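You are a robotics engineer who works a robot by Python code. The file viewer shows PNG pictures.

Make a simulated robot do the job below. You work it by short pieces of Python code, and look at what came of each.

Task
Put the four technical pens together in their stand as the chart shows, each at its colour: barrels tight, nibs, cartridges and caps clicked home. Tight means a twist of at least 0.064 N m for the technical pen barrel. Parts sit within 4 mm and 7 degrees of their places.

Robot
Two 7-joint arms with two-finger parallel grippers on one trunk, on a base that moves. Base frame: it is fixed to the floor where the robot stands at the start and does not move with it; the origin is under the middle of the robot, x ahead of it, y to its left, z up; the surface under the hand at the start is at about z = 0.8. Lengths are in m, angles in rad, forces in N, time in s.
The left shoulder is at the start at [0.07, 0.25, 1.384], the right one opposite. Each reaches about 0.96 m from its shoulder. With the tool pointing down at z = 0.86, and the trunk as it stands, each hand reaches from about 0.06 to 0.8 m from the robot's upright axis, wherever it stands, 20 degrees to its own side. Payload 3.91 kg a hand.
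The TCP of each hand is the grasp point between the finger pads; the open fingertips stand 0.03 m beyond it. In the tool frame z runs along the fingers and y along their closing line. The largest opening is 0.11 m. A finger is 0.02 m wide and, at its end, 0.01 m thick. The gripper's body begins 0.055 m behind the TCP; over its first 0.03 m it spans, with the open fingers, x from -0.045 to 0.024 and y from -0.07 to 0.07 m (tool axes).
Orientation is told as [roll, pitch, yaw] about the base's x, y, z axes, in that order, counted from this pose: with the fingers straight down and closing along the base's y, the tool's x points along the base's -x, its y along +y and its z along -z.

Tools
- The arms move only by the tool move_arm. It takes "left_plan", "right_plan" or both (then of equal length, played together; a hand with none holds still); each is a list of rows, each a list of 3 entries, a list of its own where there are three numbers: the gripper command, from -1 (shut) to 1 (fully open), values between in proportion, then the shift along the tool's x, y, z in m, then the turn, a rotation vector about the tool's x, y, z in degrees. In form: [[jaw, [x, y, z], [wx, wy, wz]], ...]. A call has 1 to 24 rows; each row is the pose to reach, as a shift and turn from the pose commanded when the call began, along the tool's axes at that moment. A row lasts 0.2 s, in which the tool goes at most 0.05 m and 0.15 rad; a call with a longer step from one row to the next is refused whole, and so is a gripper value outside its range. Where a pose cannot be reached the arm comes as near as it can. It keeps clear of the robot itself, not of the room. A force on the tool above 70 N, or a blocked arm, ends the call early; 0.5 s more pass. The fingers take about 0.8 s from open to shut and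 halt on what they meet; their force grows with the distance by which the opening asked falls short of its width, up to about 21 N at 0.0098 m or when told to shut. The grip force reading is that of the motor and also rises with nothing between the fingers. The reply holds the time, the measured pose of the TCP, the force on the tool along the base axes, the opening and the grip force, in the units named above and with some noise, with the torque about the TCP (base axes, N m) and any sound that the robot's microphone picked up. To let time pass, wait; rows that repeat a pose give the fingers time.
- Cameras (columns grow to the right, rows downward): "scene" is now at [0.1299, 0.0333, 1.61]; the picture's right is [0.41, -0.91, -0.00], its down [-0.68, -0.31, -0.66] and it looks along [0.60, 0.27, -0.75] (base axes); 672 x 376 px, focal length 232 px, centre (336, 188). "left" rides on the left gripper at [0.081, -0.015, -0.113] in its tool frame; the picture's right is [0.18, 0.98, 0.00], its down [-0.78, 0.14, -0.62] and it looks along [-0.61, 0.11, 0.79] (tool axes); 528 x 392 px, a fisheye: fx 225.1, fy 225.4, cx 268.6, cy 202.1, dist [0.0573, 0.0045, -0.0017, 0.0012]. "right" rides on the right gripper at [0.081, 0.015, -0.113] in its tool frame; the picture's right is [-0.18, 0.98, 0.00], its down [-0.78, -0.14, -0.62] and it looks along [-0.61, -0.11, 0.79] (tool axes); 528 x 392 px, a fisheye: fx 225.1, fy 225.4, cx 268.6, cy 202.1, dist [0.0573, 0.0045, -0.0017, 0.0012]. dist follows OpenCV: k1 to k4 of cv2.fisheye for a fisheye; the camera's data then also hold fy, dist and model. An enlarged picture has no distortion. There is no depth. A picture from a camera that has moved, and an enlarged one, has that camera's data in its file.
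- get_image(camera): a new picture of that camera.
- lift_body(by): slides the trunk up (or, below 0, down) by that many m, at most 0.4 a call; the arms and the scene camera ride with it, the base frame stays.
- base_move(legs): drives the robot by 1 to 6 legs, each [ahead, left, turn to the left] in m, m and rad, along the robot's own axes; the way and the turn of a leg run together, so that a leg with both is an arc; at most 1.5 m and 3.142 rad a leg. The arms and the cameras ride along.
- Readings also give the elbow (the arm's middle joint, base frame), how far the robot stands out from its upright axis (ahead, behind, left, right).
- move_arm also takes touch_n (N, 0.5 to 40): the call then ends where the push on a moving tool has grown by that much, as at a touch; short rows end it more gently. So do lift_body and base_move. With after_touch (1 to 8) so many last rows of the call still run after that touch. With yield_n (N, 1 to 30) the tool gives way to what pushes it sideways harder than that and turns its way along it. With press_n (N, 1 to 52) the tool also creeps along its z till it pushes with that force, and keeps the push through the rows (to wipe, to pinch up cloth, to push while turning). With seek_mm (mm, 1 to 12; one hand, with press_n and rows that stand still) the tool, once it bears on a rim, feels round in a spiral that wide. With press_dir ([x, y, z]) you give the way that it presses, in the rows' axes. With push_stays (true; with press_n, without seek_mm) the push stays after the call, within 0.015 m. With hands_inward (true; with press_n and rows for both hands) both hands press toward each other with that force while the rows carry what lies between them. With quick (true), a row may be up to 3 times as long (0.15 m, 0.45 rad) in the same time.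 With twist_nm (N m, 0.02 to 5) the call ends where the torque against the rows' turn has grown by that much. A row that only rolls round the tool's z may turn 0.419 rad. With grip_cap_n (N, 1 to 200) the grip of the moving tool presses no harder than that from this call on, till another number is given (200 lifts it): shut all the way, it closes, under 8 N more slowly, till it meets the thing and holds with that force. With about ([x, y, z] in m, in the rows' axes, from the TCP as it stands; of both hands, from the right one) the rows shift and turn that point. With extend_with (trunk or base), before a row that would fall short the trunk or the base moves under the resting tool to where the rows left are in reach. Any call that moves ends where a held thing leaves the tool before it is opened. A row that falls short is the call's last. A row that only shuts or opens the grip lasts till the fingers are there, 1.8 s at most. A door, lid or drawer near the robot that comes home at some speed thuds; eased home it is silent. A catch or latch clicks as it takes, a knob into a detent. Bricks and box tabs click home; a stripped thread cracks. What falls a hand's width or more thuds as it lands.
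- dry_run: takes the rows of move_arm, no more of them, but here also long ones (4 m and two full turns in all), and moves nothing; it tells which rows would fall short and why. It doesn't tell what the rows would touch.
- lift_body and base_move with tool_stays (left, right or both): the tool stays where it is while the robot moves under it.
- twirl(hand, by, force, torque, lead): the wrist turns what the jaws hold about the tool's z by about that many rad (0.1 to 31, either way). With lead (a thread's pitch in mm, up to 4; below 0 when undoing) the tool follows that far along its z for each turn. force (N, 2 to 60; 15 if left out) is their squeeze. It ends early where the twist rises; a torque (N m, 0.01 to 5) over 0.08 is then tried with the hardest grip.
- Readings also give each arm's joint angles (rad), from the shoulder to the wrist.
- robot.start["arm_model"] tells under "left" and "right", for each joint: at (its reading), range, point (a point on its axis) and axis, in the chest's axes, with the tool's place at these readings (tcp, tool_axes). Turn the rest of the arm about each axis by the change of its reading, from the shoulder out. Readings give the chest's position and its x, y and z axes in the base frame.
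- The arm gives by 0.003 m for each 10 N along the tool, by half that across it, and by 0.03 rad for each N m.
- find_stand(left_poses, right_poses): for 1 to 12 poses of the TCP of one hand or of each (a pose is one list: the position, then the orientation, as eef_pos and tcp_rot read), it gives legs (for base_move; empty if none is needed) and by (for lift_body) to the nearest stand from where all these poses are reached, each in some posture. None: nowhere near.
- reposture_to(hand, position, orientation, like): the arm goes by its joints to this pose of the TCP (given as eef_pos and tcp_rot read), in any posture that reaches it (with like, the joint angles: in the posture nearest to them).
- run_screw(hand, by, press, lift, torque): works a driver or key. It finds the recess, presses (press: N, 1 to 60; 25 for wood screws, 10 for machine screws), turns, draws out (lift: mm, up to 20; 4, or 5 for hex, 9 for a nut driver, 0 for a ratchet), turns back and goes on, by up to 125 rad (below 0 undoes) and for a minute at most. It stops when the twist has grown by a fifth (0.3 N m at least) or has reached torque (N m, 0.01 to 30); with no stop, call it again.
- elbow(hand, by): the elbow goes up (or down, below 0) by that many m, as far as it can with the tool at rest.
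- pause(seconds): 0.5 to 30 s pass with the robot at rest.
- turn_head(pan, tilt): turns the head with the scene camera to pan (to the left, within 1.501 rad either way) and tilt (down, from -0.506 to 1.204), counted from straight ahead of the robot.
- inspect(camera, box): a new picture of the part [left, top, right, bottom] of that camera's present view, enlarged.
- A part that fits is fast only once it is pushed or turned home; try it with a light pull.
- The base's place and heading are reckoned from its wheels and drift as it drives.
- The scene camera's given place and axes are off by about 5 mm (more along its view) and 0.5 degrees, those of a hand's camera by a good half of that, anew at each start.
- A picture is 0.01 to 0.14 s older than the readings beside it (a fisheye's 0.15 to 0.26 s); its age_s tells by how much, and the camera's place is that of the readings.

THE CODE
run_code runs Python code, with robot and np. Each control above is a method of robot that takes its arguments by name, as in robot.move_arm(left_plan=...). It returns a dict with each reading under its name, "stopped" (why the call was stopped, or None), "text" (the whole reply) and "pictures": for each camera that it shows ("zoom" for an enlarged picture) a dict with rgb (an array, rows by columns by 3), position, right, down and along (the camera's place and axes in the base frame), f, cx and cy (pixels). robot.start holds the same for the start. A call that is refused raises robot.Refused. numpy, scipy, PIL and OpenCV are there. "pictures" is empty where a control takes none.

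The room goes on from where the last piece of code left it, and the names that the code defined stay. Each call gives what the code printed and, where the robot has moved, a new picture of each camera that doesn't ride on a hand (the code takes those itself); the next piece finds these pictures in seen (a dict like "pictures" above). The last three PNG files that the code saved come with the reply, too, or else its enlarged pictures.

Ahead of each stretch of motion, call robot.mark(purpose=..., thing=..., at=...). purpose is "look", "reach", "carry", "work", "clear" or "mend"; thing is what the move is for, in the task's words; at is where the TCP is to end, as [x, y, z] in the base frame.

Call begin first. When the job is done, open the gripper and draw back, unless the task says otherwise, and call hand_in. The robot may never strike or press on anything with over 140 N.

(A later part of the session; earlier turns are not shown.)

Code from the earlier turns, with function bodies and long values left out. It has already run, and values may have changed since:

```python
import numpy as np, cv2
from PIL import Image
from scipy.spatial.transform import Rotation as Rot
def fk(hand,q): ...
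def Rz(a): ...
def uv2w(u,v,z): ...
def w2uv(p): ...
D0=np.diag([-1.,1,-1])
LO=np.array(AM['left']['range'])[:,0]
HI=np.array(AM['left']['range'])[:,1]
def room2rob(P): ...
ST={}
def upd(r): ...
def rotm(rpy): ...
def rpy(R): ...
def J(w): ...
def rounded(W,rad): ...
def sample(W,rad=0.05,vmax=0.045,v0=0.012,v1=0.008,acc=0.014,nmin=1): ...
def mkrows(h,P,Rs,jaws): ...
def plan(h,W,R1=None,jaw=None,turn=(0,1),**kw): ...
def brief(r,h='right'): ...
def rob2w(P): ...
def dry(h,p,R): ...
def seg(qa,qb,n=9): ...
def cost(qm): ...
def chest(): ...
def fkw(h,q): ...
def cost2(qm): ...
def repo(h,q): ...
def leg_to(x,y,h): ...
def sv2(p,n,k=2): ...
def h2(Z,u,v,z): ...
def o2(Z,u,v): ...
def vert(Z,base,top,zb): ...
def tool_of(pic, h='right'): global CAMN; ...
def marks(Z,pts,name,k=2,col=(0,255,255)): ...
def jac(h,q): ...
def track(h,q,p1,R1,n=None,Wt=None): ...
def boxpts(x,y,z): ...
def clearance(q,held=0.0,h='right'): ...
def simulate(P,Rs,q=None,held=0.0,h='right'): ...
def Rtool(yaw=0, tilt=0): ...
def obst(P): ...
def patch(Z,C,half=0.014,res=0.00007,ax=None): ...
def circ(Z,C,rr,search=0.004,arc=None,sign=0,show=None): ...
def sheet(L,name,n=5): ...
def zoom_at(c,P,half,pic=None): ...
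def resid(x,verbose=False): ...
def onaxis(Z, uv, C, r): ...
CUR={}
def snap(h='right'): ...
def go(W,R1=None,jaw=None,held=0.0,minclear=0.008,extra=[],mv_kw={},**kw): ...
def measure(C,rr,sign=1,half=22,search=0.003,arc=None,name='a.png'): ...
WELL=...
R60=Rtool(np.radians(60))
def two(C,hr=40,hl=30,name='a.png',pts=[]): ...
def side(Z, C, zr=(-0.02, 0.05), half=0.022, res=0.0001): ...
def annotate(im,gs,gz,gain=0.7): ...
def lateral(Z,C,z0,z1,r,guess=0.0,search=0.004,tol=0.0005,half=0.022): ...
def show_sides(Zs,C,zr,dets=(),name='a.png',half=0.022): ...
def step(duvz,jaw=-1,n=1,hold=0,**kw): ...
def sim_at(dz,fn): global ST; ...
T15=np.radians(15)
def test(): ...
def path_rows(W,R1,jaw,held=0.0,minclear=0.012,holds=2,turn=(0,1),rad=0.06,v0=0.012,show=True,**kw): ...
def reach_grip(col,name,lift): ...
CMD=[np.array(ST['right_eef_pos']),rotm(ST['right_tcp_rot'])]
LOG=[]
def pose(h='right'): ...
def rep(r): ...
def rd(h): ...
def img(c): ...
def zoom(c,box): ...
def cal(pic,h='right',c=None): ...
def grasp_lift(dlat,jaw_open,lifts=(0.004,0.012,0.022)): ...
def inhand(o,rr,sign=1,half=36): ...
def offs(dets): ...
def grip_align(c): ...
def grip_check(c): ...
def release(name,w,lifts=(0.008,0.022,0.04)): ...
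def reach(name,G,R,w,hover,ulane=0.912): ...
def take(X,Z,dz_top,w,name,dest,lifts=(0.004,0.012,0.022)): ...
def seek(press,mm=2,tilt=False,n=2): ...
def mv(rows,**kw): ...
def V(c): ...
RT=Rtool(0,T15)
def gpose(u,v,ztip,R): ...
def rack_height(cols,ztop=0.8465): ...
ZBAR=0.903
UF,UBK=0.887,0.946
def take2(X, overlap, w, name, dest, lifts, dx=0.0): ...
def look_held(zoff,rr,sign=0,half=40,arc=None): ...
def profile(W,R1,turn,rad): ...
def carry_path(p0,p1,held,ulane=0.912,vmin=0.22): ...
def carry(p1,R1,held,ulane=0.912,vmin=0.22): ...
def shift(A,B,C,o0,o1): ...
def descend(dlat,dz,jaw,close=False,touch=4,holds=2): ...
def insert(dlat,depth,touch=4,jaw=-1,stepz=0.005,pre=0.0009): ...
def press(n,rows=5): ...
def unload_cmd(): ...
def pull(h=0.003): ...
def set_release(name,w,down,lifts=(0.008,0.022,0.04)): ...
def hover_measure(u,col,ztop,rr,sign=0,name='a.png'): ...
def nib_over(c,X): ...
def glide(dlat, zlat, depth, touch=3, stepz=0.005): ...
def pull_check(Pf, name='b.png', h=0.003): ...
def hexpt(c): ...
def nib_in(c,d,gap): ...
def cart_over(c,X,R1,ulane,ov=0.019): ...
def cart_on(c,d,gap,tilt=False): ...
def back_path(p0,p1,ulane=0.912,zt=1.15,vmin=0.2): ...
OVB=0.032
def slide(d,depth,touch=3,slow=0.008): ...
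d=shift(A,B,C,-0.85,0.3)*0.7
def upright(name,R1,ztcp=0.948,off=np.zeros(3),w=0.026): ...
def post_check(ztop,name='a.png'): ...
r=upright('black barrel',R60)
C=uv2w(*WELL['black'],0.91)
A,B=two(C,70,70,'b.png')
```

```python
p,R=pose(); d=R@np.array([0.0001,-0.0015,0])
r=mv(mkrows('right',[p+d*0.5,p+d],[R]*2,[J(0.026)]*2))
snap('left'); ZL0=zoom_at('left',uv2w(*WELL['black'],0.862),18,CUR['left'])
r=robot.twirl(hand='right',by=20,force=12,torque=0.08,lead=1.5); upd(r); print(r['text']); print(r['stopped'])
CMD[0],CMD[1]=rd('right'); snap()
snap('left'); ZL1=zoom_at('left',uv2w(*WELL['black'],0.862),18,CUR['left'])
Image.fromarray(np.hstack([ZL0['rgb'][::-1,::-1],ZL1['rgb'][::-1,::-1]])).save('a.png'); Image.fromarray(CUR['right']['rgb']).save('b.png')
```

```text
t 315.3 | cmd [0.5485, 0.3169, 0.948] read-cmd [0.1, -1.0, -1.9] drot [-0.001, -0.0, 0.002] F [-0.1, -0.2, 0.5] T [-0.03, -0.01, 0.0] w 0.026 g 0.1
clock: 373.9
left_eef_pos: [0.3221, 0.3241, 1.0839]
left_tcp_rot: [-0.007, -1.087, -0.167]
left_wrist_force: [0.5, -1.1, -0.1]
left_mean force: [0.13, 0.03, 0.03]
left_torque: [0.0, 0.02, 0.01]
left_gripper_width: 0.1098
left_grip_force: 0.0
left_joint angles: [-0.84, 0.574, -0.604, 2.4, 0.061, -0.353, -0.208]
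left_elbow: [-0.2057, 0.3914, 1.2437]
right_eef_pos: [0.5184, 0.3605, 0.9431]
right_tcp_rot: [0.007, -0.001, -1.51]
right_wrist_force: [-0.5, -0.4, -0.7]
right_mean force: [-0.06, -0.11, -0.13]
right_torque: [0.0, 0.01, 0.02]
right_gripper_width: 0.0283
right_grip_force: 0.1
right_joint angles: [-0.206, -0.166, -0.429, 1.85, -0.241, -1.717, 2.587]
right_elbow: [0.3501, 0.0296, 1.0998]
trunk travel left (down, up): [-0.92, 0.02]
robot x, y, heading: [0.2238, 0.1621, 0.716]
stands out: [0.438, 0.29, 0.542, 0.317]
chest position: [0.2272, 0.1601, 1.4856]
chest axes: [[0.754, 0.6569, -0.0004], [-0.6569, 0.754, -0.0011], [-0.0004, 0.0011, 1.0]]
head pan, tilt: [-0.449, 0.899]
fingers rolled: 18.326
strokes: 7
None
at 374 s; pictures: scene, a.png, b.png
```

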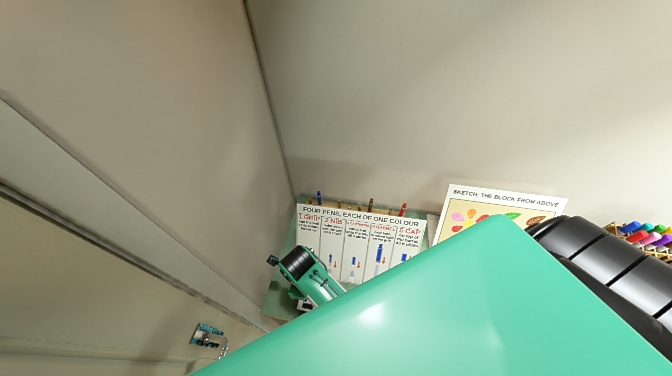

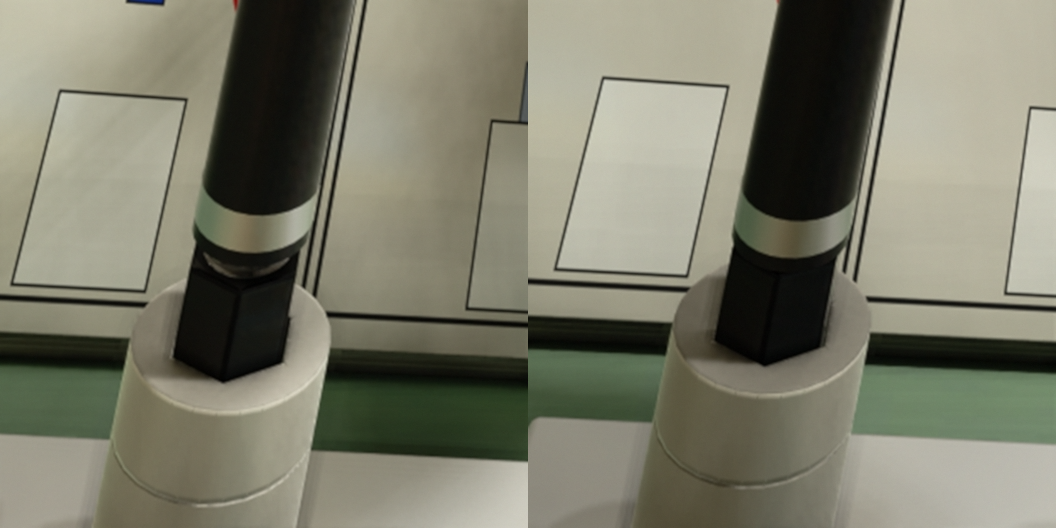

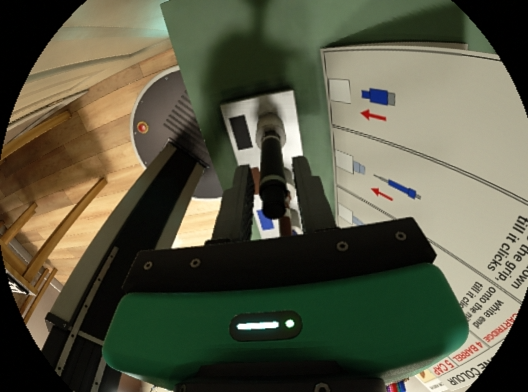

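```python
print(np.round(LO,2),np.round(HI,2))
Z=zoom('scene',[250,150,672,376]); Image.fromarray(Z['rgb']).save('a.png')
snap('left'); Image.fromarray(CUR['left']['rgb'][::-1,::-1]).save('b.png')
for ang in (-60,-100,-150,-240,20,40):
    n=max(1,int(abs(ang)//20)); print(ang,robot.dry_run(right_plan=[[J(0.028),[0,0,0],[0,0,ang*(i+1)/n]] for i in range(n)])['text'][:400])
```

```text
[-1.15 -0.4  -2.57  0.03 -2.86 -2.01 -3.  ] [2.97 2.57 2.57 2.51 2.86 2.01 3.  ]
-60 every row is in reach
-100 every row is in reach
-150 every row is in reach
-240 every row is in reach
20 every row is in reach
40 right hand would fall short: row 2 (row 2: the arm would meet the robot's body; short by 0.001 m and 0.279 rad; another posture of the arm reaches the last pose; with extend_with the robot looks for a place from which the rows are in reach)
at 374 s; pictures: scene, a.png, b.png
```

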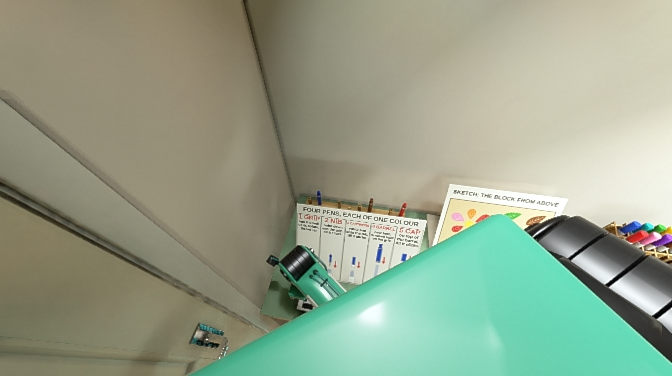

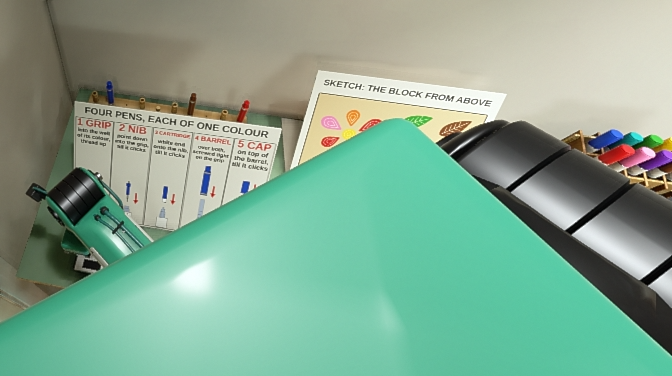

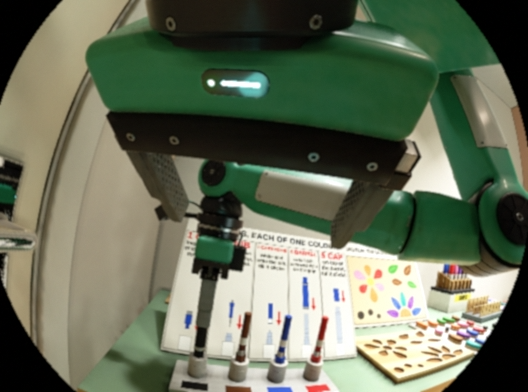

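```python
o=post_check(0.956,'b.png')
def roll_to(R1,jaw,d=np.zeros(3),step=0.38,holds=2,ang=None):
    p,R=pose(); a=Rot.from_matrix(R.T@R1).as_rotvec()[2] if ang is None else ang
    n=int(np.ceil(abs(a)/step))+1; t=np.r_[0,np.linspace(0,1,n+1)[1:]]; w=np.r_[0.5,np.ones(n-2),0.5]; t=np.cumsum(w)/w.sum()
    Rn=R@Rot.from_rotvec([0,0,a]).as_matrix(); fix=Rot.from_matrix(R1@Rn.T).as_rotvec()
    P=[p+d*k for k in t]; Rs=[Rot.from_rotvec(fix*k).as_matrix()@R@Rot.from_rotvec([0,0,a*k]).as_matrix() for k in t]
    P+=[P[-1]]*holds; Rs+=[Rs[-1]]*holds; print(simulate(P,Rs)[1:],np.round(simulate(P,Rs)[0],2))
    return mv(mkrows('right',P,Rs,[jaw]*len(P)))
robot.mark(purpose='work',thing='black barrel',at=pose()[0].tolist())
r=roll_to(R60,J(0.028))
o=post_check(0.956); print(ST['right_joint angles'],ST['right_elbow'])
```

```text
post top from tool axis [0.19 0.66 0.  ] tool xy [0.66 0.17] r 6.95
('upper:102c fore:117c wrist:137c body:86c cam:85l fing:93c held:117c lim:0.25', np.float64(0.08460866208362561)) [ 0.28  0.35 -1.1   1.85  0.41 -1.65  0.71]
t 376.0 | cmd [0.5471, 0.3152, 0.9431] read-cmd [1.3, -0.5, 0.3] drot [0.003, 0.003, 0.005] F [1.1, 0.4, -0.2] T [0.01, 0.01, 0.02] w 0.0283 g 0.1
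post top from tool axis [-0.36  0.55  0.  ] tool xy [-0.3   0.59] r 7.04
[0.279, 0.356, -1.098, 1.85, 0.41, -1.649, 0.703] [0.6098, -0.0007, 1.1201]
at 376 s; pictures: scene, b.png, a.png
```

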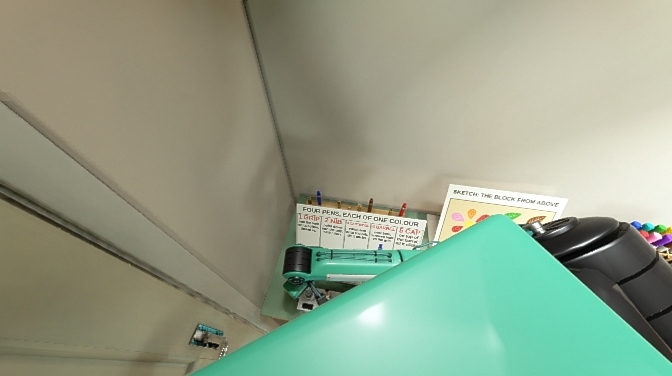

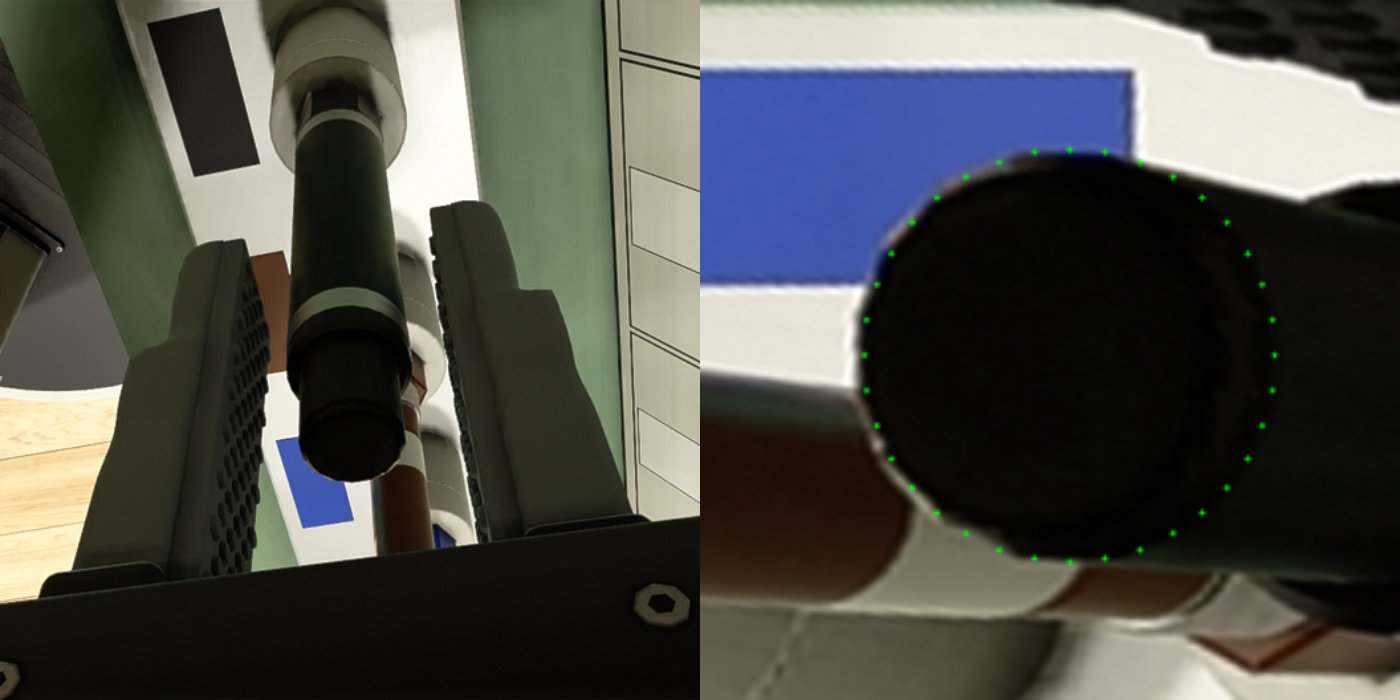

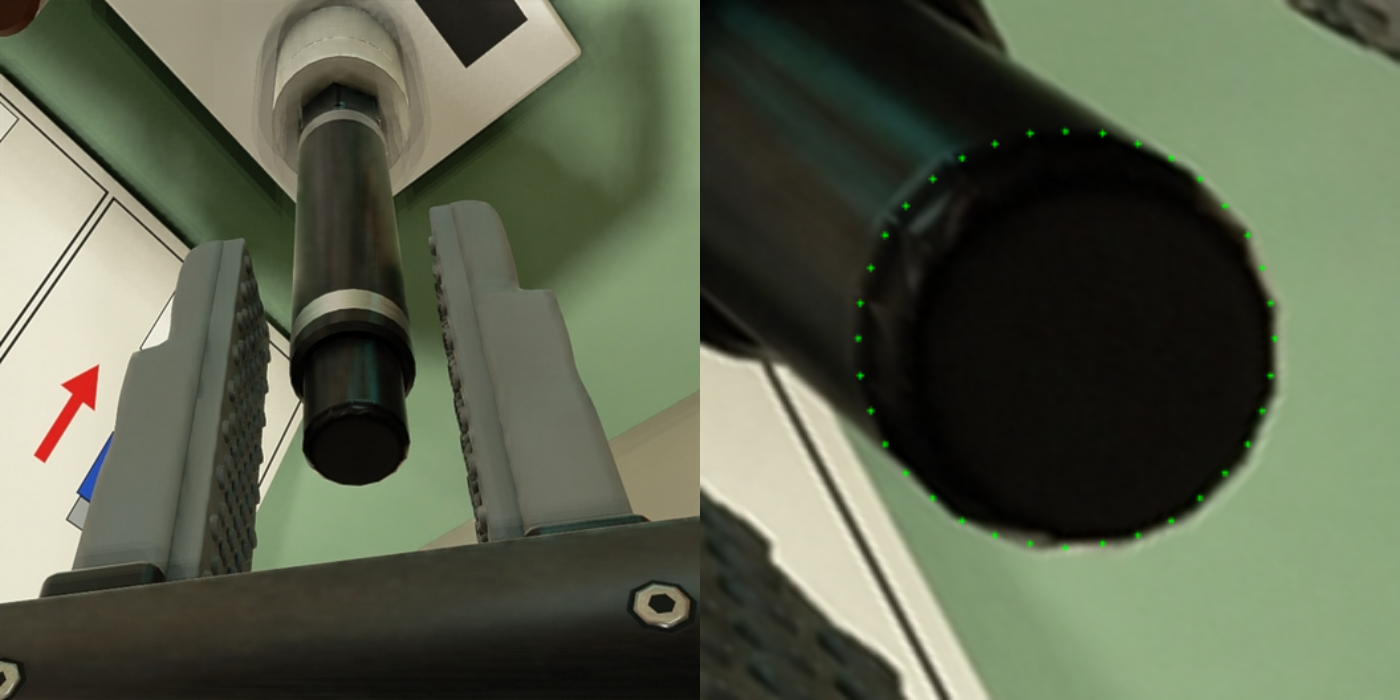

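```python
def tq(n=8):
    T=[];F=[]
    for _ in range(n):
        q=robot.get_image(camera='right')
        if 'right_torque' not in q: return None
        T.append(q['right_torque']); F.append(q['right_wrist_force'])
    return np.round(np.mean(T,0),3),np.round(np.mean(F,0),2)
def tighten(deg=110,step=5,nm=0.08,shut=True,lead=0.001):
    n=int(round(deg/step)); rows=[[-1,[0,0,0],[0,0,0]]]*(1 if shut else 0)+[[-1,[0,0,lead*step*(i+1)/360],[0,0,step*(i+1)]] for i in range(n)]
    y0=ST['right_tcp_rot'][2]; r=mv(rows,twist_nm=nm); print('turned',round(np.degrees((y0-r['right_tcp_rot'][2]+1)%(2*np.pi)-1),1),'deg'); return r
r=tighten()
print(tq())
o=post_check(0.956)
snap('left'); ZL2=zoom_at('left',uv2w(*WELL['black'],0.862),18,CUR['left'])
Image.fromarray(np.hstack([ZL1['rgb'][::-1,::-1],ZL2['rgb'][::-1,::-1]])).save('b.png')
```

```text
t 378.6 | cmd [0.5485, 0.3149, 0.9437] read-cmd [0.0, 0.0, 0.0] drot [0.0, 0.0, 0.0] F [-0.6, 0.8, -0.8] T [0.02, 0.04, 0.02] w 0.0174 g 20.5
   >> stopped in row 9 (right hand): the torque grew by the amount asked; the commanded pose is now the measured one
turned 35.0 deg
None
post top from tool axis [0.29 0.21 0.  ] tool xy [-0.35  0.07] r 7.0
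at 379 s; pictures: scene, a.png, b.png
```

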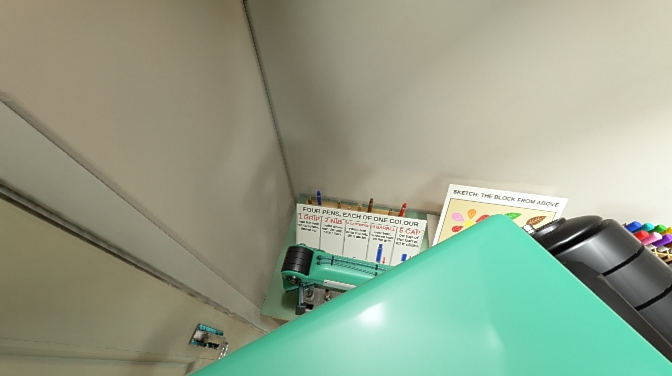

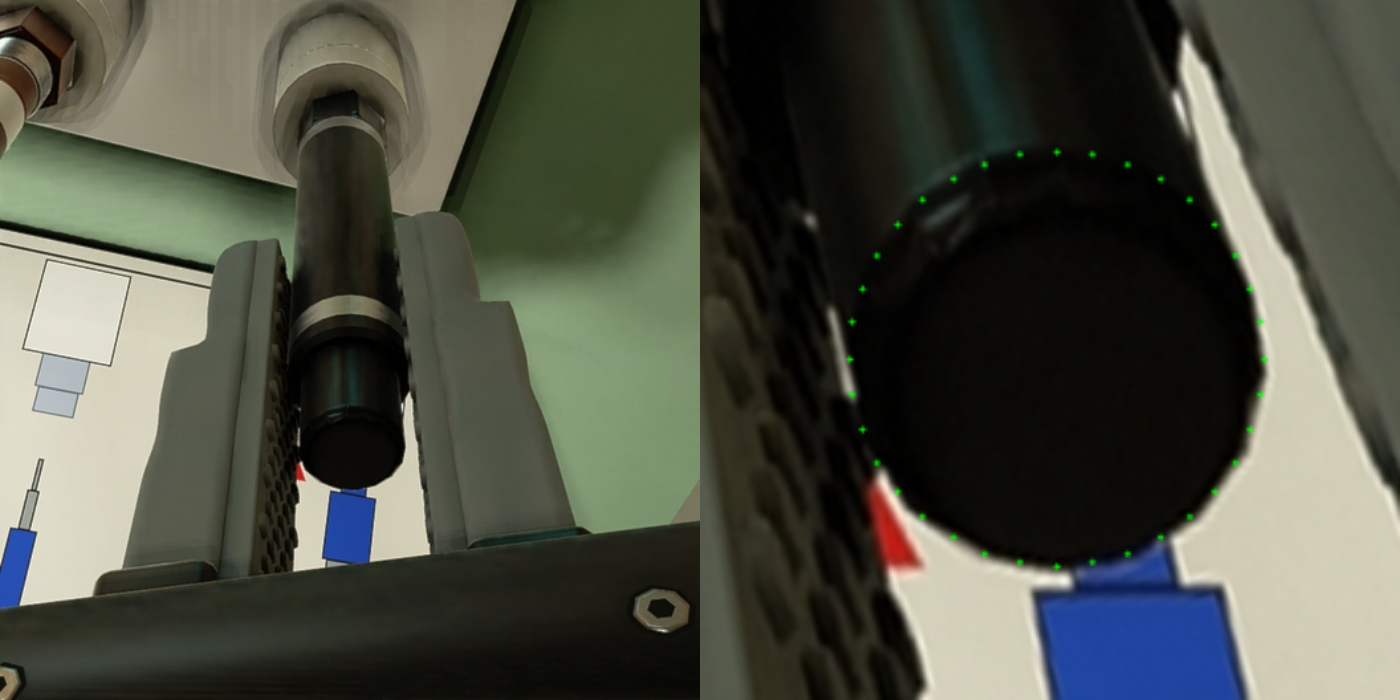

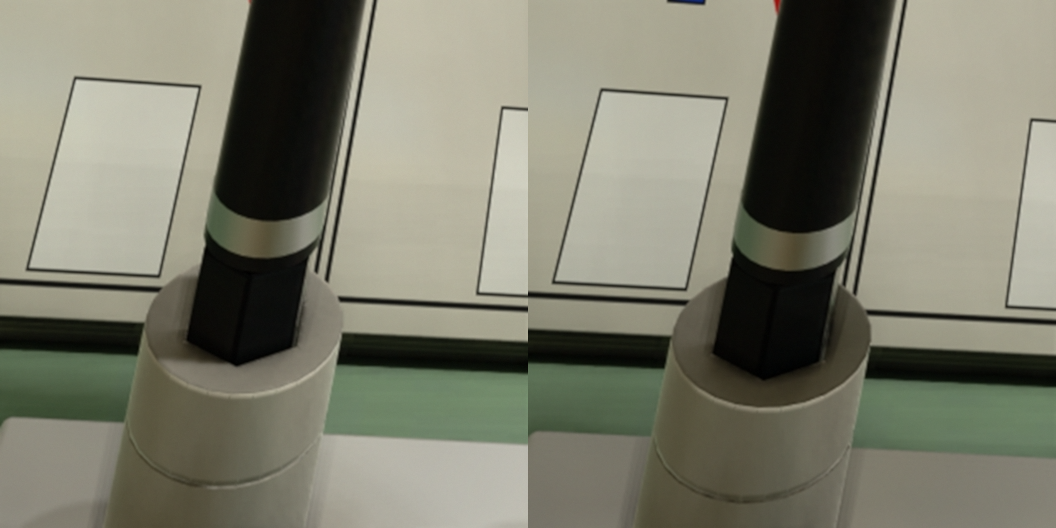

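```python
y0=ST['right_tcp_rot'][2]
r=mv([[-1,[0,0,0],[0,0,a]] for a in (1,2,3,4,4,4)],twist_nm=0.13); print('turned',np.degrees(y0-r['right_tcp_rot'][2]))
print(r['text'])
```

```text
t 380.6 | cmd [0.5485, 0.3149, 0.9437] read-cmd [0.0, 1.2, -1.5] drot [-0.002, 0.0, 0.004] F [-0.8, -0.2, 1.4] T [0.01, 0.06, 0.07] w 0.0174 g 21.2
turned 3.7815214478634336
clock: 380.6
left_eef_pos: [0.321, 0.323, 1.0836]
left_tcp_rot: [-0.007, -1.087, -0.167]
left_wrist_force: [-0.9, 0.2, 0.1]
left_mean force: [0.03, -0.23, -0.46]
left_torque: [-0.03, 0.03, -0.03]
left_gripper_width: 0.1098
left_grip_force: 0.1
left_joint angles: [-0.84, 0.574, -0.604, 2.4, 0.061, -0.353, -0.208]
left_elbow: [-0.2057, 0.3914, 1.2437]
right_eef_pos: [0.5197, 0.3615, 0.9422]
right_tcp_rot: [-0.001, 0.004, 0.461]
right_wrist_force: [-0.8, -0.2, 1.4]
right_mean force: [-1.04, -0.26, 1.1]
right_torque: [0.01, 0.06, 0.07]
right_gripper_width: 0.0174
right_grip_force: 21.2
right_joint angles: [0.129, 0.26, -0.904, 1.847, 0.267, -1.716, 1.199]
right_elbow: [0.5478, -0.0084, 1.1003]
right joints allow a turn about the tool's z of: [1.92, -5.411]
trunk travel left (down, up): [-0.921, 0.019]
robot x, y, heading: [0.2238, 0.1621, 0.716]
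stands out: [0.408, 0.29, 0.541, 0.414]
chest position: [0.2271, 0.1611, 1.4853]
chest axes: [[0.754, 0.6569, -0.0007], [-0.6569, 0.754, -0.0006], [0.0001, 0.0009, 1.0]]
head pan, tilt: [-0.449, 0.899]
at 381 s; pictures: scene
```

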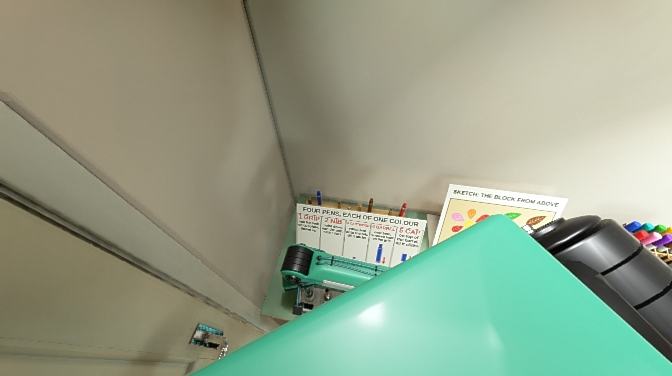

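```python
for f,kw in ((robot.inspect,dict(camera='right',box=[200,100,330,230])),(robot.dry_run,dict(right_plan=[[-1,[0,0,0],[0,0,0]]])),(robot.get_image,dict(camera='right'))):
    q=f(**kw); print([k for k in q])
for _ in range(3):
    r=upd(robot.pause(seconds=0.5)); print(r['clock'],r['right_torque'],r['right_mean force'],r['left_torque'],r['right_tcp_rot'])
```

```text
['stopped', 'text', '3.73 times; it has an f, cx and cy of its own', 'pictures']
['stopped', 'text', 'every row is in reach', 'pictures']
['stopped', 'text', 'taken', 'pictures']
381.1 [0.01, 0.04, 0.07] [-0.57, -0.25, 1.5] [0.0, 0.04, 0.0] [-0.001, 0.004, 0.461]
381.6 [0.01, -0.02, 0.09] [-0.57, 0.28, 1.45] [0.01, 0.02, -0.01] [-0.001, 0.004, 0.461]
382.1 [0.02, 0.03, 0.03] [-0.52, 0.44, 1.52] [-0.02, -0.01, -0.01] [-0.001, 0.004, 0.461]
at 382 s; pictures: scene, 658_zoom.png
```

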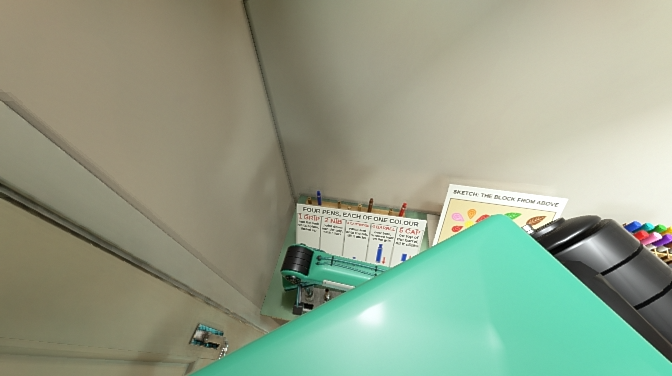

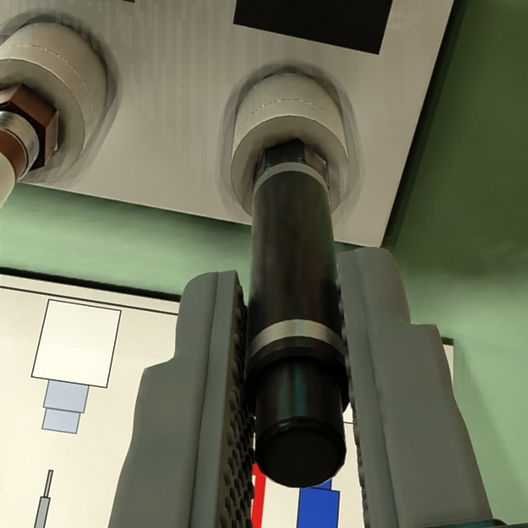

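```python
def snug(deg,n=3,nm=0.13,step=1.5):
    y0=ST['right_tcp_rot'][2]; k=int(np.ceil(deg/step))
    r=mv([[-1,[0,0,0],[0,0,deg*(i+1)/k]] for i in range(k)],twist_nm=nm); T=[r['right_torque'][2]]
    for _ in range(n):
        q=upd(robot.pause(seconds=0.5)); T.append(q['right_torque'][2])
        if 'heard' in q['text']: print(q['text'])
    print('turned',round(np.degrees(y0-ST['right_tcp_rot'][2]),1),'Tz',T,'mean',round(np.mean(T),3),ST['right_mean force']); return np.mean(T)
snug(6)
```

```text
t 383.2 | cmd [0.5485, 0.3149, 0.9437] read-cmd [-0.3, 0.6, -0.6] drot [-0.002, 0.0, 0.009] F [-0.7, 0.6, 1.0] T [0.07, 0.04, 0.11] w 0.0173 g 20.8
turned 5.8 Tz [0.11, 0.11, 0.1, 0.07] mean 0.098 [-1.2, -0.11, 1.45]
at 385 s; pictures: scene
```

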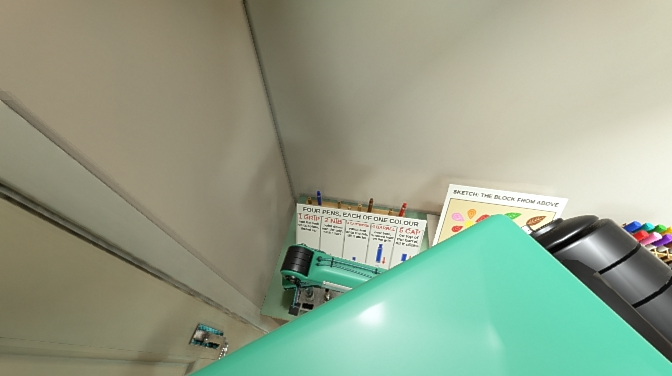

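```python
def simpath(p0,R0_,q0,W,R1,turn,rad,held=0.0):
    sv_=(CMD[0].copy(),CMD[1].copy()); qs=ST['right_joint angles']
    try:
        CMD[0],CMD[1]=p0,R0_; ST['right_joint angles']=list(q0)
        P,Rs,jw=plan('right',W,R1,jaw=0,turn=turn,rad=rad,v0=0.02,v1=0.002,vmax=0.044,acc=0.013)
        return simulate(P,Rs,held=held)
    finally: CMD[0],CMD[1]=sv_; ST['right_joint angles']=qs
p,R=pose(); q0=np.array(ST['right_joint angles']); print(q0)
p1=p+[0,0,0.05]; q1=simulate([p1],[R])[0]
G=gpose(UBK,V(3),ZBAR-OVB,RT); print(w2uv(G))
q,s,m=simpath(p1,R,q1,back_path(p1,G+[0,0,0.043],0.935),RT,(0.08,0.55),[0.025,0.06,0.06,0.06,0.025]); print(np.round(q,2),s)
for L in LOG[-16:]: print(np.round(w2uv(L[0]),3),L[2]['right_joint angles'],L[2]['right_elbow'])
```

```text
[ 0.106  0.243 -0.876  1.847  0.243 -1.723  1.272]
[0.93823543 0.1383     0.89997777]
[ 0.22  0.58 -0.36  1.49  0.42 -1.36  0.9 ] upper:88c fore:19c wrist:34w body:24w cam:21c fing:36w held:40w lim:-0.13
[0.544 0.31  0.947] [0.948, 0.433, -2.011, 1.965, 0.435, -1.218, 1.496] [0.7665, 0.0969, 1.2648]
[0.544 0.31  0.951] [0.949, 0.438, -2.009, 1.977, 0.431, -1.227, 1.499] [0.7643, 0.0911, 1.2642]
[0.544 0.31  0.987] [0.998, 0.45, -1.984, 2.063, 0.482, -1.288, 1.501] [0.7761, 0.0982, 1.2786]
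[0.938 0.23  0.944] [1.018, 0.754, -1.677, 1.374, 0.918, -0.993, 1.531] [0.8109, -0.0084, 1.324]
[0.937 0.233 0.9  ] [0.956, 0.689, -1.67, 1.257, 0.897, -0.93, 1.518] [0.7973, 0.0081, 1.299]
[0.937 0.233 0.94 ] [1.016, 0.744, -1.679, 1.365, 0.918, -0.993, 1.536] [0.8091, -0.0023, 1.3204]
[0.545 0.308 1.034] [1.045, 0.476, -1.937, 2.162, 0.557, -1.354, 1.492] [0.7883, 0.0992, 1.2975]
[0.543 0.311 1.033] [1.045, 0.471, -1.934, 2.159, 0.56, -1.358, 1.492] [0.7876, 0.096, 1.2985]
[0.542 0.311 0.969] [0.96, 0.449, -1.977, 2.018, 0.468, -1.258, 1.482] [0.7692, 0.0939, 1.2658]
[0.543 0.311 0.958] [0.944, 0.447, -1.979, 1.991, 0.456, -1.239, 1.475] [0.77, 0.0942, 1.2636]
[0.547 0.318 0.948] [0.984, 0.391, -1.932, 1.861, 0.831, -1.234, 1.288] [0.7671, 0.1197, 1.2715]
[0.548 0.317 0.948] [0.984, 0.389, -1.932, 1.855, 0.84, -1.239, 1.283] [0.7653, 0.1221, 1.2706]
[0.547 0.315 0.943] [0.279, 0.356, -1.098, 1.85, 0.41, -1.649, 0.703] [0.6098, -0.0007, 1.1201]
[0.549 0.315 0.944] [0.141, 0.272, -0.923, 1.848, 0.283, -1.709, 1.152] [0.5561, -0.0085, 1.0989]
[0.549 0.315 0.944] [0.129, 0.26, -0.904, 1.847, 0.267, -1.716, 1.199] [0.5478, -0.0084, 1.1003]
[0.549 0.315 0.944] [0.106, 0.243, -0.878, 1.847, 0.241, -1.724, 1.272] [0.5368, -0.0074, 1.0972]
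at 385 s; pictures: none, as the robot has not moved
```

```python
QUP=np.array([0.984,0.391,-1.932,1.861,0.831,-1.234,1.288])
def q_at(p,R,qseed):
    c,A=chest(); p_f=fkw('right',ST['right_joint angles'])[0]; off=p_f-pose()[0]
    return track('right',qseed,A.T@(p+off-c),A.T@R)
def jpath(qa,qb,show=True):
    worst={}; out=[]
    for t in np.linspace(0,1,11):
        q=qa+t*(qb-qa); p,R,_=fkw('right',q); out.append(np.round(w2uv(p),3).tolist()+[round(float(np.degrees(np.arccos(-R[2,2]))),0)])
        for k,v in clearance(q).items(): worst[k]=min(worst.get(k,9),v[0])
    if show: print(out)
    print({k:round(v*1e3) for k,v in worst.items()})
Wb=back_path(p1,G+[0,0,0.043],0.935); print(np.round([w2uv(w) for w in Wb],3))
pw=Wb[1]; qb=q_at(pw,RT,QUP); print(np.round(qb,2)); jpath(q1,qb)
q,s,m=simpath(pw,RT,qb,Wb[2:],RT,(0,1),[0.06,0.06,0.025]); print(np.round(q,2),s)
```

```text
[[0.553 0.315 1.019]
 [0.7   0.253 1.15 ]
 [0.83  0.19  1.15 ]
 [0.935 0.143 1.055]
 [0.935 0.138 0.963]
 [0.938 0.138 0.943]]
[ 1.16  0.78 -1.6   2.23  0.93 -1.63  2.1 ]
code121:8: RuntimeWarning: invalid value encountered in arccos
  q=qa+t*(qb-qa); p,R,_=fkw('right',q); out.append(np.round(w2uv(p),3).tolist()+[round(float(np.degrees(np.arccos(-R[2,2]))),0)])
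[[0.546, 0.313, 0.995, nan], [0.562, 0.324, 1.015, 3.0], [0.577, 0.331, 1.034, 6.0], [0.591, 0.333, 1.051, 8.0], [0.606, 0.331, 1.067, 10.0], [0.621, 0.325, 1.082, 11.0], [0.636, 0.316, 1.096, 12.0], [0.652, 0.303, 1.11, 13.0], [0.668, 0.288, 1.123, 14.0], [0.683, 0.271, 1.137, 15.0], [0.698, 0.251, 1.152, 15.0]]
{'upper': 60, 'fore': 75, 'wrist': 139, 'body': 101, 'cam': 164, 'fing': 71, 'held': 77}
[ 0.96  0.94 -1.67  1.49  0.9  -0.93  1.49] upper:106w fore:52w wrist:34w body:24w cam:21c fing:36w held:40w lim:0.30
at 385 s; pictures: none, as the robot has not moved
```

```python
r=release('black barrel',0.03,lifts=(0.01,0.035,0.066))
def rpy(R): return Rot.from_matrix(R@D0.T).as_euler('xyz').tolist()
print(np.round(rpy(rd('right')[1]),3),ST['right_tcp_rot'])
assert np.allclose(rpy(rd('right')[1]),ST['right_tcp_rot'],atol=2e-3)
robot.mark(purpose='reach',thing='brown barrel',at=G.tolist())
r=upd(robot.reposture_to(hand='right',position=pw.tolist(),orientation=rpy(RT),like=qb.tolist())); CMD[0],CMD[1]=pw.copy(),RT.copy(); snap(); rep(r); print(ST['right_joint angles'])
print(np.round(w2uv(rd('right')[0]),4))
```

```text
t 386.2 | cmd [0.5485, 0.3149, 1.0097] read-cmd [-0.3, 0.0, 0.1] drot [0.0, 0.001, -0.002] F [0.4, 0.0, 0.6] T [0.03, -0.02, 0.01] w 0.0302 g 0.1
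[0.001 0.004 0.35 ] [0.001, 0.004, 0.35]
t 389.7 | cmd [0.7, 0.2531, 1.15] read-cmd [1.1, 0.7, -0.6] drot [0.001, 0.002, -0.001] F [0.3, -0.1, 0.1] T [0.0, 0.02, -0.01] w 0.0302 g 0.0
[1.119, 0.778, -1.55, 2.238, 0.904, -1.665, 2.087]
[0.7011 0.2538 1.1494]
at 390 s; pictures: scene
```

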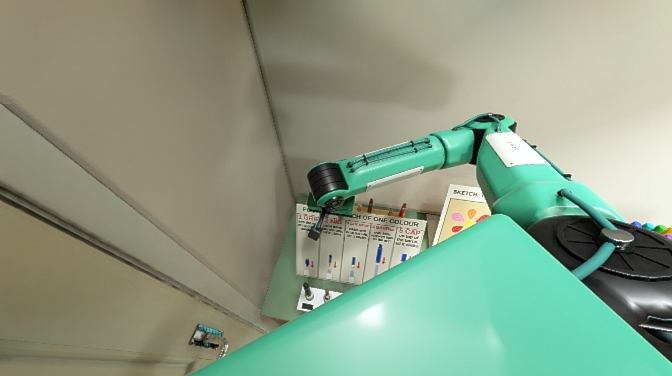

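```python
r=mv(path_rows(Wb[2:],RT,J(0.03),rad=[0.06,0.06,0.025],v0=0.012))
X=hover_measure(UBK,3,ZBAR,(.0058,.0068))
snap('left'); Z=zoom_at('left',uv2w(0.548,0.22,0.90),90,CUR['left']); Image.fromarray(Z['rgb'][::-1,::-1]).save('b.png')
```

```text
13 rows upper:109w fore:54w wrist:36w body:26w cam:19c fing:38w held:42w lim:0.28 q [0.93, 0.94, -1.61, 1.5, 0.88, -0.96, 1.48]
t 392.8 | cmd [0.9382, 0.1383, 0.943] read-cmd [0.6, -0.5, 0.3] drot [0.003, 0.002, -0.0] F [-0.5, -0.5, -0.2] T [-0.02, 0.03, 0.0] w 0.0302 g 0.1
[[0.8871, 0.0467, 0.8463], [0.8871, 0.1859, 0.8463]] scale 0.9985 -> rack is higher than assumed by -0.27 mm
top [0.9445 0.1397 0.9027] r 6.9 score 1.08 from fingertip [ -2.    1.8 -11.6]
at 393 s; pictures: scene, a.png, b.png
```

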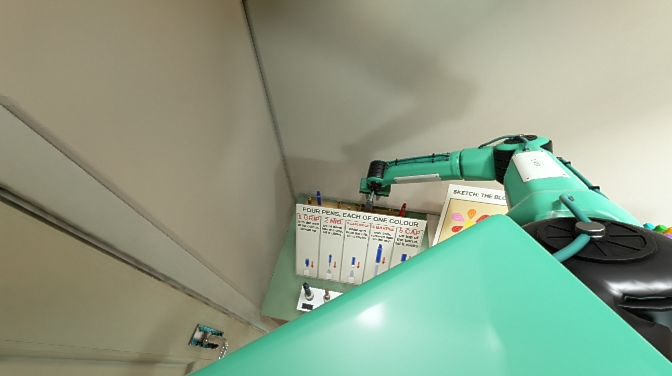

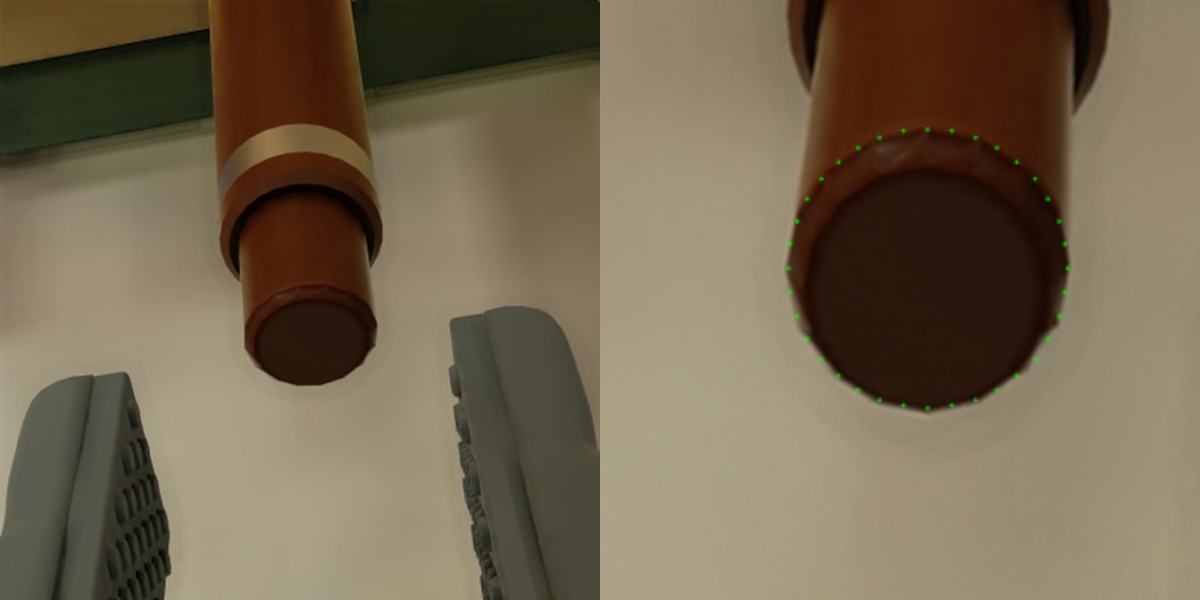

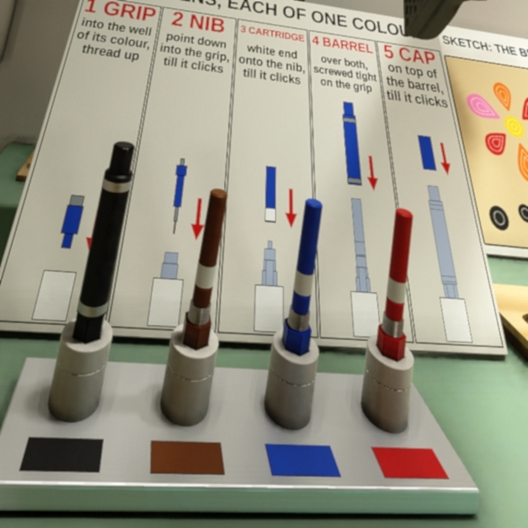

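```python
def simcarry(c,yaw,vmin,q0=None,p0=None,verbose=True):
    R1=Rtool(np.radians(yaw),T15); Ru=Rtool(np.radians(yaw),0)
    q0=ST['right_joint angles'] if q0 is None else q0; p0=pose()[0] if p0 is None else p0
    p1=gpose(*WELL[c],1.005,R1); q,s,m=simpath(p0,RT,q0,carry_path(p0,p1,0.093,0.935,vmin),R1,(0.42,0.92),[0.025,0.06,0.06,0.06,0.03],held=0.073)
    print(c,yaw,vmin,'carry',np.round(q,2).tolist(),s)
    p2=uv2w(*WELL[c],0.947); q2,s2,_=simulate([p1-[0,0,0.075],p2],[R1,Ru],q=q); 
    q3,s3,_=simulate([p2]*10,[Rz(-np.radians(15*(i+1)))@Ru for i in range(10)],q=q2); print('    up',np.round(q2,2).tolist(),s2,'\n    stroke',np.round(q3,2).tolist(),s3)
for c in('brown','blue','red'):
    for yaw in(60,100,120,140): simcarry(c,yaw,0.26)
```

```text
brown 60 0.26 carry [0.92, 0.65, -1.89, 2.3, 0.44, -1.4, 1.42] upper:102w fore:54w wrist:35w body:25w cam:23c fing:37w held:28c lim:0.12
    up [0.9, 0.55, -1.91, 2.0, 0.72, -1.27, 1.27] upper:116c fore:110c wrist:139c body:88c cam:199c fing:95c held:119c lim:0.39 
    stroke [0.32, 0.55, -1.23, 2.0, 0.48, -1.58, 3.45] upper:77c fore:87c wrist:139c body:88c cam:145c fing:94c held:119c lim:-0.45
brown 100 0.26 carry [0.98, 0.73, -1.9, 2.28, 0.59, -1.16, 0.65] upper:105w fore:53w wrist:35w body:25w cam:22c fing:37w held:26c lim:0.14
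    up [0.93, 0.54, -1.95, 2.0, 0.73, -1.25, 0.6] upper:130c fore:113c wrist:137c body:95c cam:142c fing:95c held:119c lim:0.41 
    stroke [0.36, 0.56, -1.28, 2.0, 0.5, -1.56, 2.79] upper:77c fore:87c wrist:139c body:88c cam:156l fing:94c held:119c lim:0.22
brown 120 0.26 carry [1.02, 0.74, -1.91, 2.25, 0.73, -1.08, 0.24] upper:106w fore:53w wrist:34w body:25w cam:22c fing:36w held:27c lim:0.16
    up [0.95, 0.53, -1.97, 2.0, 0.74, -1.24, 0.27] upper:133c fore:114c wrist:127c body:90c cam:103c fing:95c held:119c lim:0.44 
    stroke [0.37, 0.56, -1.3, 2.0, 0.51, -1.55, 2.45] upper:77c fore:87c wrist:139c body:88c cam:147c fing:94c held:119c lim:0.45
brown 140 0.26 carry [1.07, 0.73, -1.91, 2.21, 0.89, -1.05, -0.18] upper:105w fore:53w wrist:34w body:25w cam:22c fing:36w held:27c lim:0.19
    up [0.96, 0.53, -1.98, 2.0, 0.74, -1.23, -0.07] upper:131w fore:111c wrist:118c body:90c cam:73c fing:98c held:119c lim:0.47 
    stroke [0.38, 0.57, -1.31, 2.0, 0.51, -1.55, 2.11] upper:77c fore:87c wrist:139c body:88c cam:118c fing:94c held:119c lim:0.46
blue 60 0.26 carry [0.86, 0.82, -1.95, 2.4, 0.31, -1.37, 1.41] upper:103w fore:54w wrist:35w body:25w cam:23c fing:37w held:28c lim:0.03
    up [0.86, 0.7, -1.95, 2.11, 0.61, -1.25, 1.29] upper:138c fore:115c wrist:139c body:88c cam:199c fing:95c held:119c lim:0.30 
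    stroke [0.26, 0.71, -1.26, 2.11, 0.46, -1.5, 3.48] upper:123c fore:106c wrist:139c body:88c cam:145c fing:94c held:119c lim:-0.48
blue 100 0.26 carry [0.93, 0.91, -1.95, 2.38, 0.47, -1.11, 0.62] upper:106w fore:53w wrist:35w body:25w cam:22c fing:37w held:27c lim:0.05
    up [0.88, 0.69, -1.98, 2.11, 0.62, -1.24, 0.61] upper:141c fore:116c wrist:137c body:95c cam:142c fing:95c held:119c lim:0.32 
    stroke [0.29, 0.72, -1.29, 2.11, 0.47, -1.49, 2.8] upper:123c fore:106c wrist:139c body:88c cam:176c fing:94c held:119c lim:0.20
blue 120 0.26 carry [0.98, 0.92, -1.95, 2.35, 0.63, -1.04, 0.2] upper:107w fore:53w wrist:34w body:25w cam:22c fing:36w held:27c lim:0.08
    up [0.89, 0.68, -1.99, 2.11, 0.62, -1.23, 0.26] upper:142c fore:117c wrist:127c body:90c cam:103c fing:95c held:119c lim:0.34 
    stroke [0.3, 0.72, -1.3, 2.11, 0.47, -1.49, 2.46] upper:123c fore:106c wrist:139c body:88c cam:147c fing:94c held:119c lim:0.40
blue 140 0.26 carry [1.03, 0.9, -1.96, 2.32, 0.79, -1.02, -0.21] upper:108w fore:53w wrist:34w body:25w cam:22c fing:36w held:27c lim:0.12
    up [0.9, 0.68, -2.0, 2.11, 0.62, -1.23, -0.08] upper:137w fore:116c wrist:118c body:90c cam:73c fing:98c held:119c lim:0.38 
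    stroke [0.31, 0.72, -1.31, 2.11, 0.47, -1.49, 2.12] upper:123c fore:106c wrist:139c body:88c cam:118c fing:94c held:119c lim:0.40
red 60 0.26 carry [0.79, 1.01, -2.0, 2.48, 0.16, -1.29, 1.37] upper:103w fore:54w wrist:35w body:25w cam:23c fing:37w held:29c lim:-0.05
    up [0.81, 0.85, -2.0, 2.2, 0.5, -1.2, 1.28] upper:153w fore:125c wrist:139c body:88c cam:199c fing:95c held:119c lim:0.24 
    stroke [0.23, 0.89, -1.33, 2.2, 0.43, -1.38, 3.52] upper:162w fore:125c wrist:139c body:88c cam:145c fing:94c held:119c lim:-0.52
red 100 0.26 carry [0.87, 1.1, -2.0, 2.45, 0.35, -1.03, 0.57] upper:106w fore:53w wrist:35w body:25w cam:22c fing:37w held:27c lim:-0.02
    up [0.83, 0.85, -2.02, 2.2, 0.5, -1.2, 0.59] upper:151w fore:125c wrist:137c body:95c cam:142c fing:95c held:119c lim:0.26 
    stroke [0.25, 0.89, -1.34, 2.2, 0.43, -1.38, 2.83] upper:160w fore:125c wrist:139c body:88c cam:176c fing:94c held:119c lim:0.17
red 120 0.26 carry [0.93, 1.11, -2.01, 2.42, 0.52, -0.96, 0.14] upper:107w fore:53w wrist:34w body:25w cam:22c fing:36w held:27c lim:0.01
    up [0.83, 0.84, -2.02, 2.2, 0.5, -1.2, 0.24] upper:151w fore:125c wrist:127c body:90c cam:103c fing:95c held:119c lim:0.28 
    stroke [0.25, 0.89, -1.35, 2.2, 0.43, -1.38, 2.49] upper:160w fore:125c wrist:139c body:88c cam:147c fing:94c held:119c lim:0.31
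red 140 0.26 carry [0.98, 1.09, -2.02, 2.39, 0.7, -0.95, -0.29] upper:108w fore:53w wrist:34w body:25w cam:22c fing:36w held:27c lim:0.05
    up [0.83, 0.84, -2.03, 2.2, 0.5, -1.2, -0.1] upper:150w fore:124c wrist:118c body:90c cam:73c fing:98c held:119c lim:0.31 
    stroke [0.25, 0.89, -1.35, 2.2, 0.43, -1.38, 2.14] upper:159w fore:125c wrist:139c body:88c cam:118c fing:94c held:119c lim:0.31
at 393 s; pictures: none, as the robot has not moved
```

```python
RT120=Rtool(np.radians(120),T15); R120=Rtool(np.radians(120),0)
def barrel_over(c,X,R1=RT120,aim=(0,0.001),vmin=0.26,zt=1.005):
    dest=gpose(*WELL[c],0.9285,R1)
    r=take2(X+uv2w(0.0006,0,0),OVB,0.03,c+' barrel',dest,(0.004,0.014,0.028,0.04)); assert 0.016<r['right_gripper_width']<0.019
    look_held(OVB,(.0058,.0068),half=75)
    r=carry(gpose(*(WELL[c]+aim),zt,R1),R1,0.093,ulane=0.935,vmin=vmin)
    C=uv2w(*WELL[c],0.93); A,B=two(C,60,60,'b.png'); show_sides((A,B),C,(-0.04,0.04),half=0.025,name='c.png'); return A,B,C
A,B,C=barrel_over('brown',X)
```

```text
t 395.3 | cmd [0.9368, 0.1401, 0.8994] read-cmd [-0.9, -0.8, -2.5] drot [0.001, 0.002, -0.001] F [0.1, -0.6, 0.5] T [0.03, -0.01, -0.02] w 0.0302 g 0.1
t 396.9 | cmd [0.9368, 0.1401, 0.9394] read-cmd [0.1, -0.8, -1.3] drot [0.003, 0.003, -0.0] F [-0.7, -0.4, 0.5] T [0.01, 0.0, 0.01] w 0.0171 g 20.5
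held top from fingertip [ 2.54 -0.16 32.  ] r 6.03
32 rows upper:107w fore:54w wrist:35w body:26w cam:21c fing:38w held:27c lim:0.17 q [1.02, 0.74, -1.9, 2.24, 0.73, -1.08, 0.23]
Traceback (most recent call last):
  File "code125", line 8, in <module>
    A,B,C=barrel_over('brown',X)
          ~~~~~~~~~~~^^^^^^^^^^^
  File "code125", line 6, in barrel_over
    r=carry(gpose(*(WELL[c]+aim),zt,R1),R1,0.093,ulane=0.935,vmin=vmin)
  File "code79", line 9, in carry
    return mv(path_rows(W,R1,-1,held=held-0.02,turn=(0.42,0.92),rad=[0.025,0.06,0.06,0.06,0.03],v0=0.018))
  File "code70", line 4, in mv
    r=upd(robot.move_arm(right_plan=rows,**kw))
          ~~~~~~~~~~~~~~^^^^^^^^^^^^^^^^^^^^^^
Refused: the rows must be a list of 1 to 24 entries
at 397 s; pictures: scene, a.png
```

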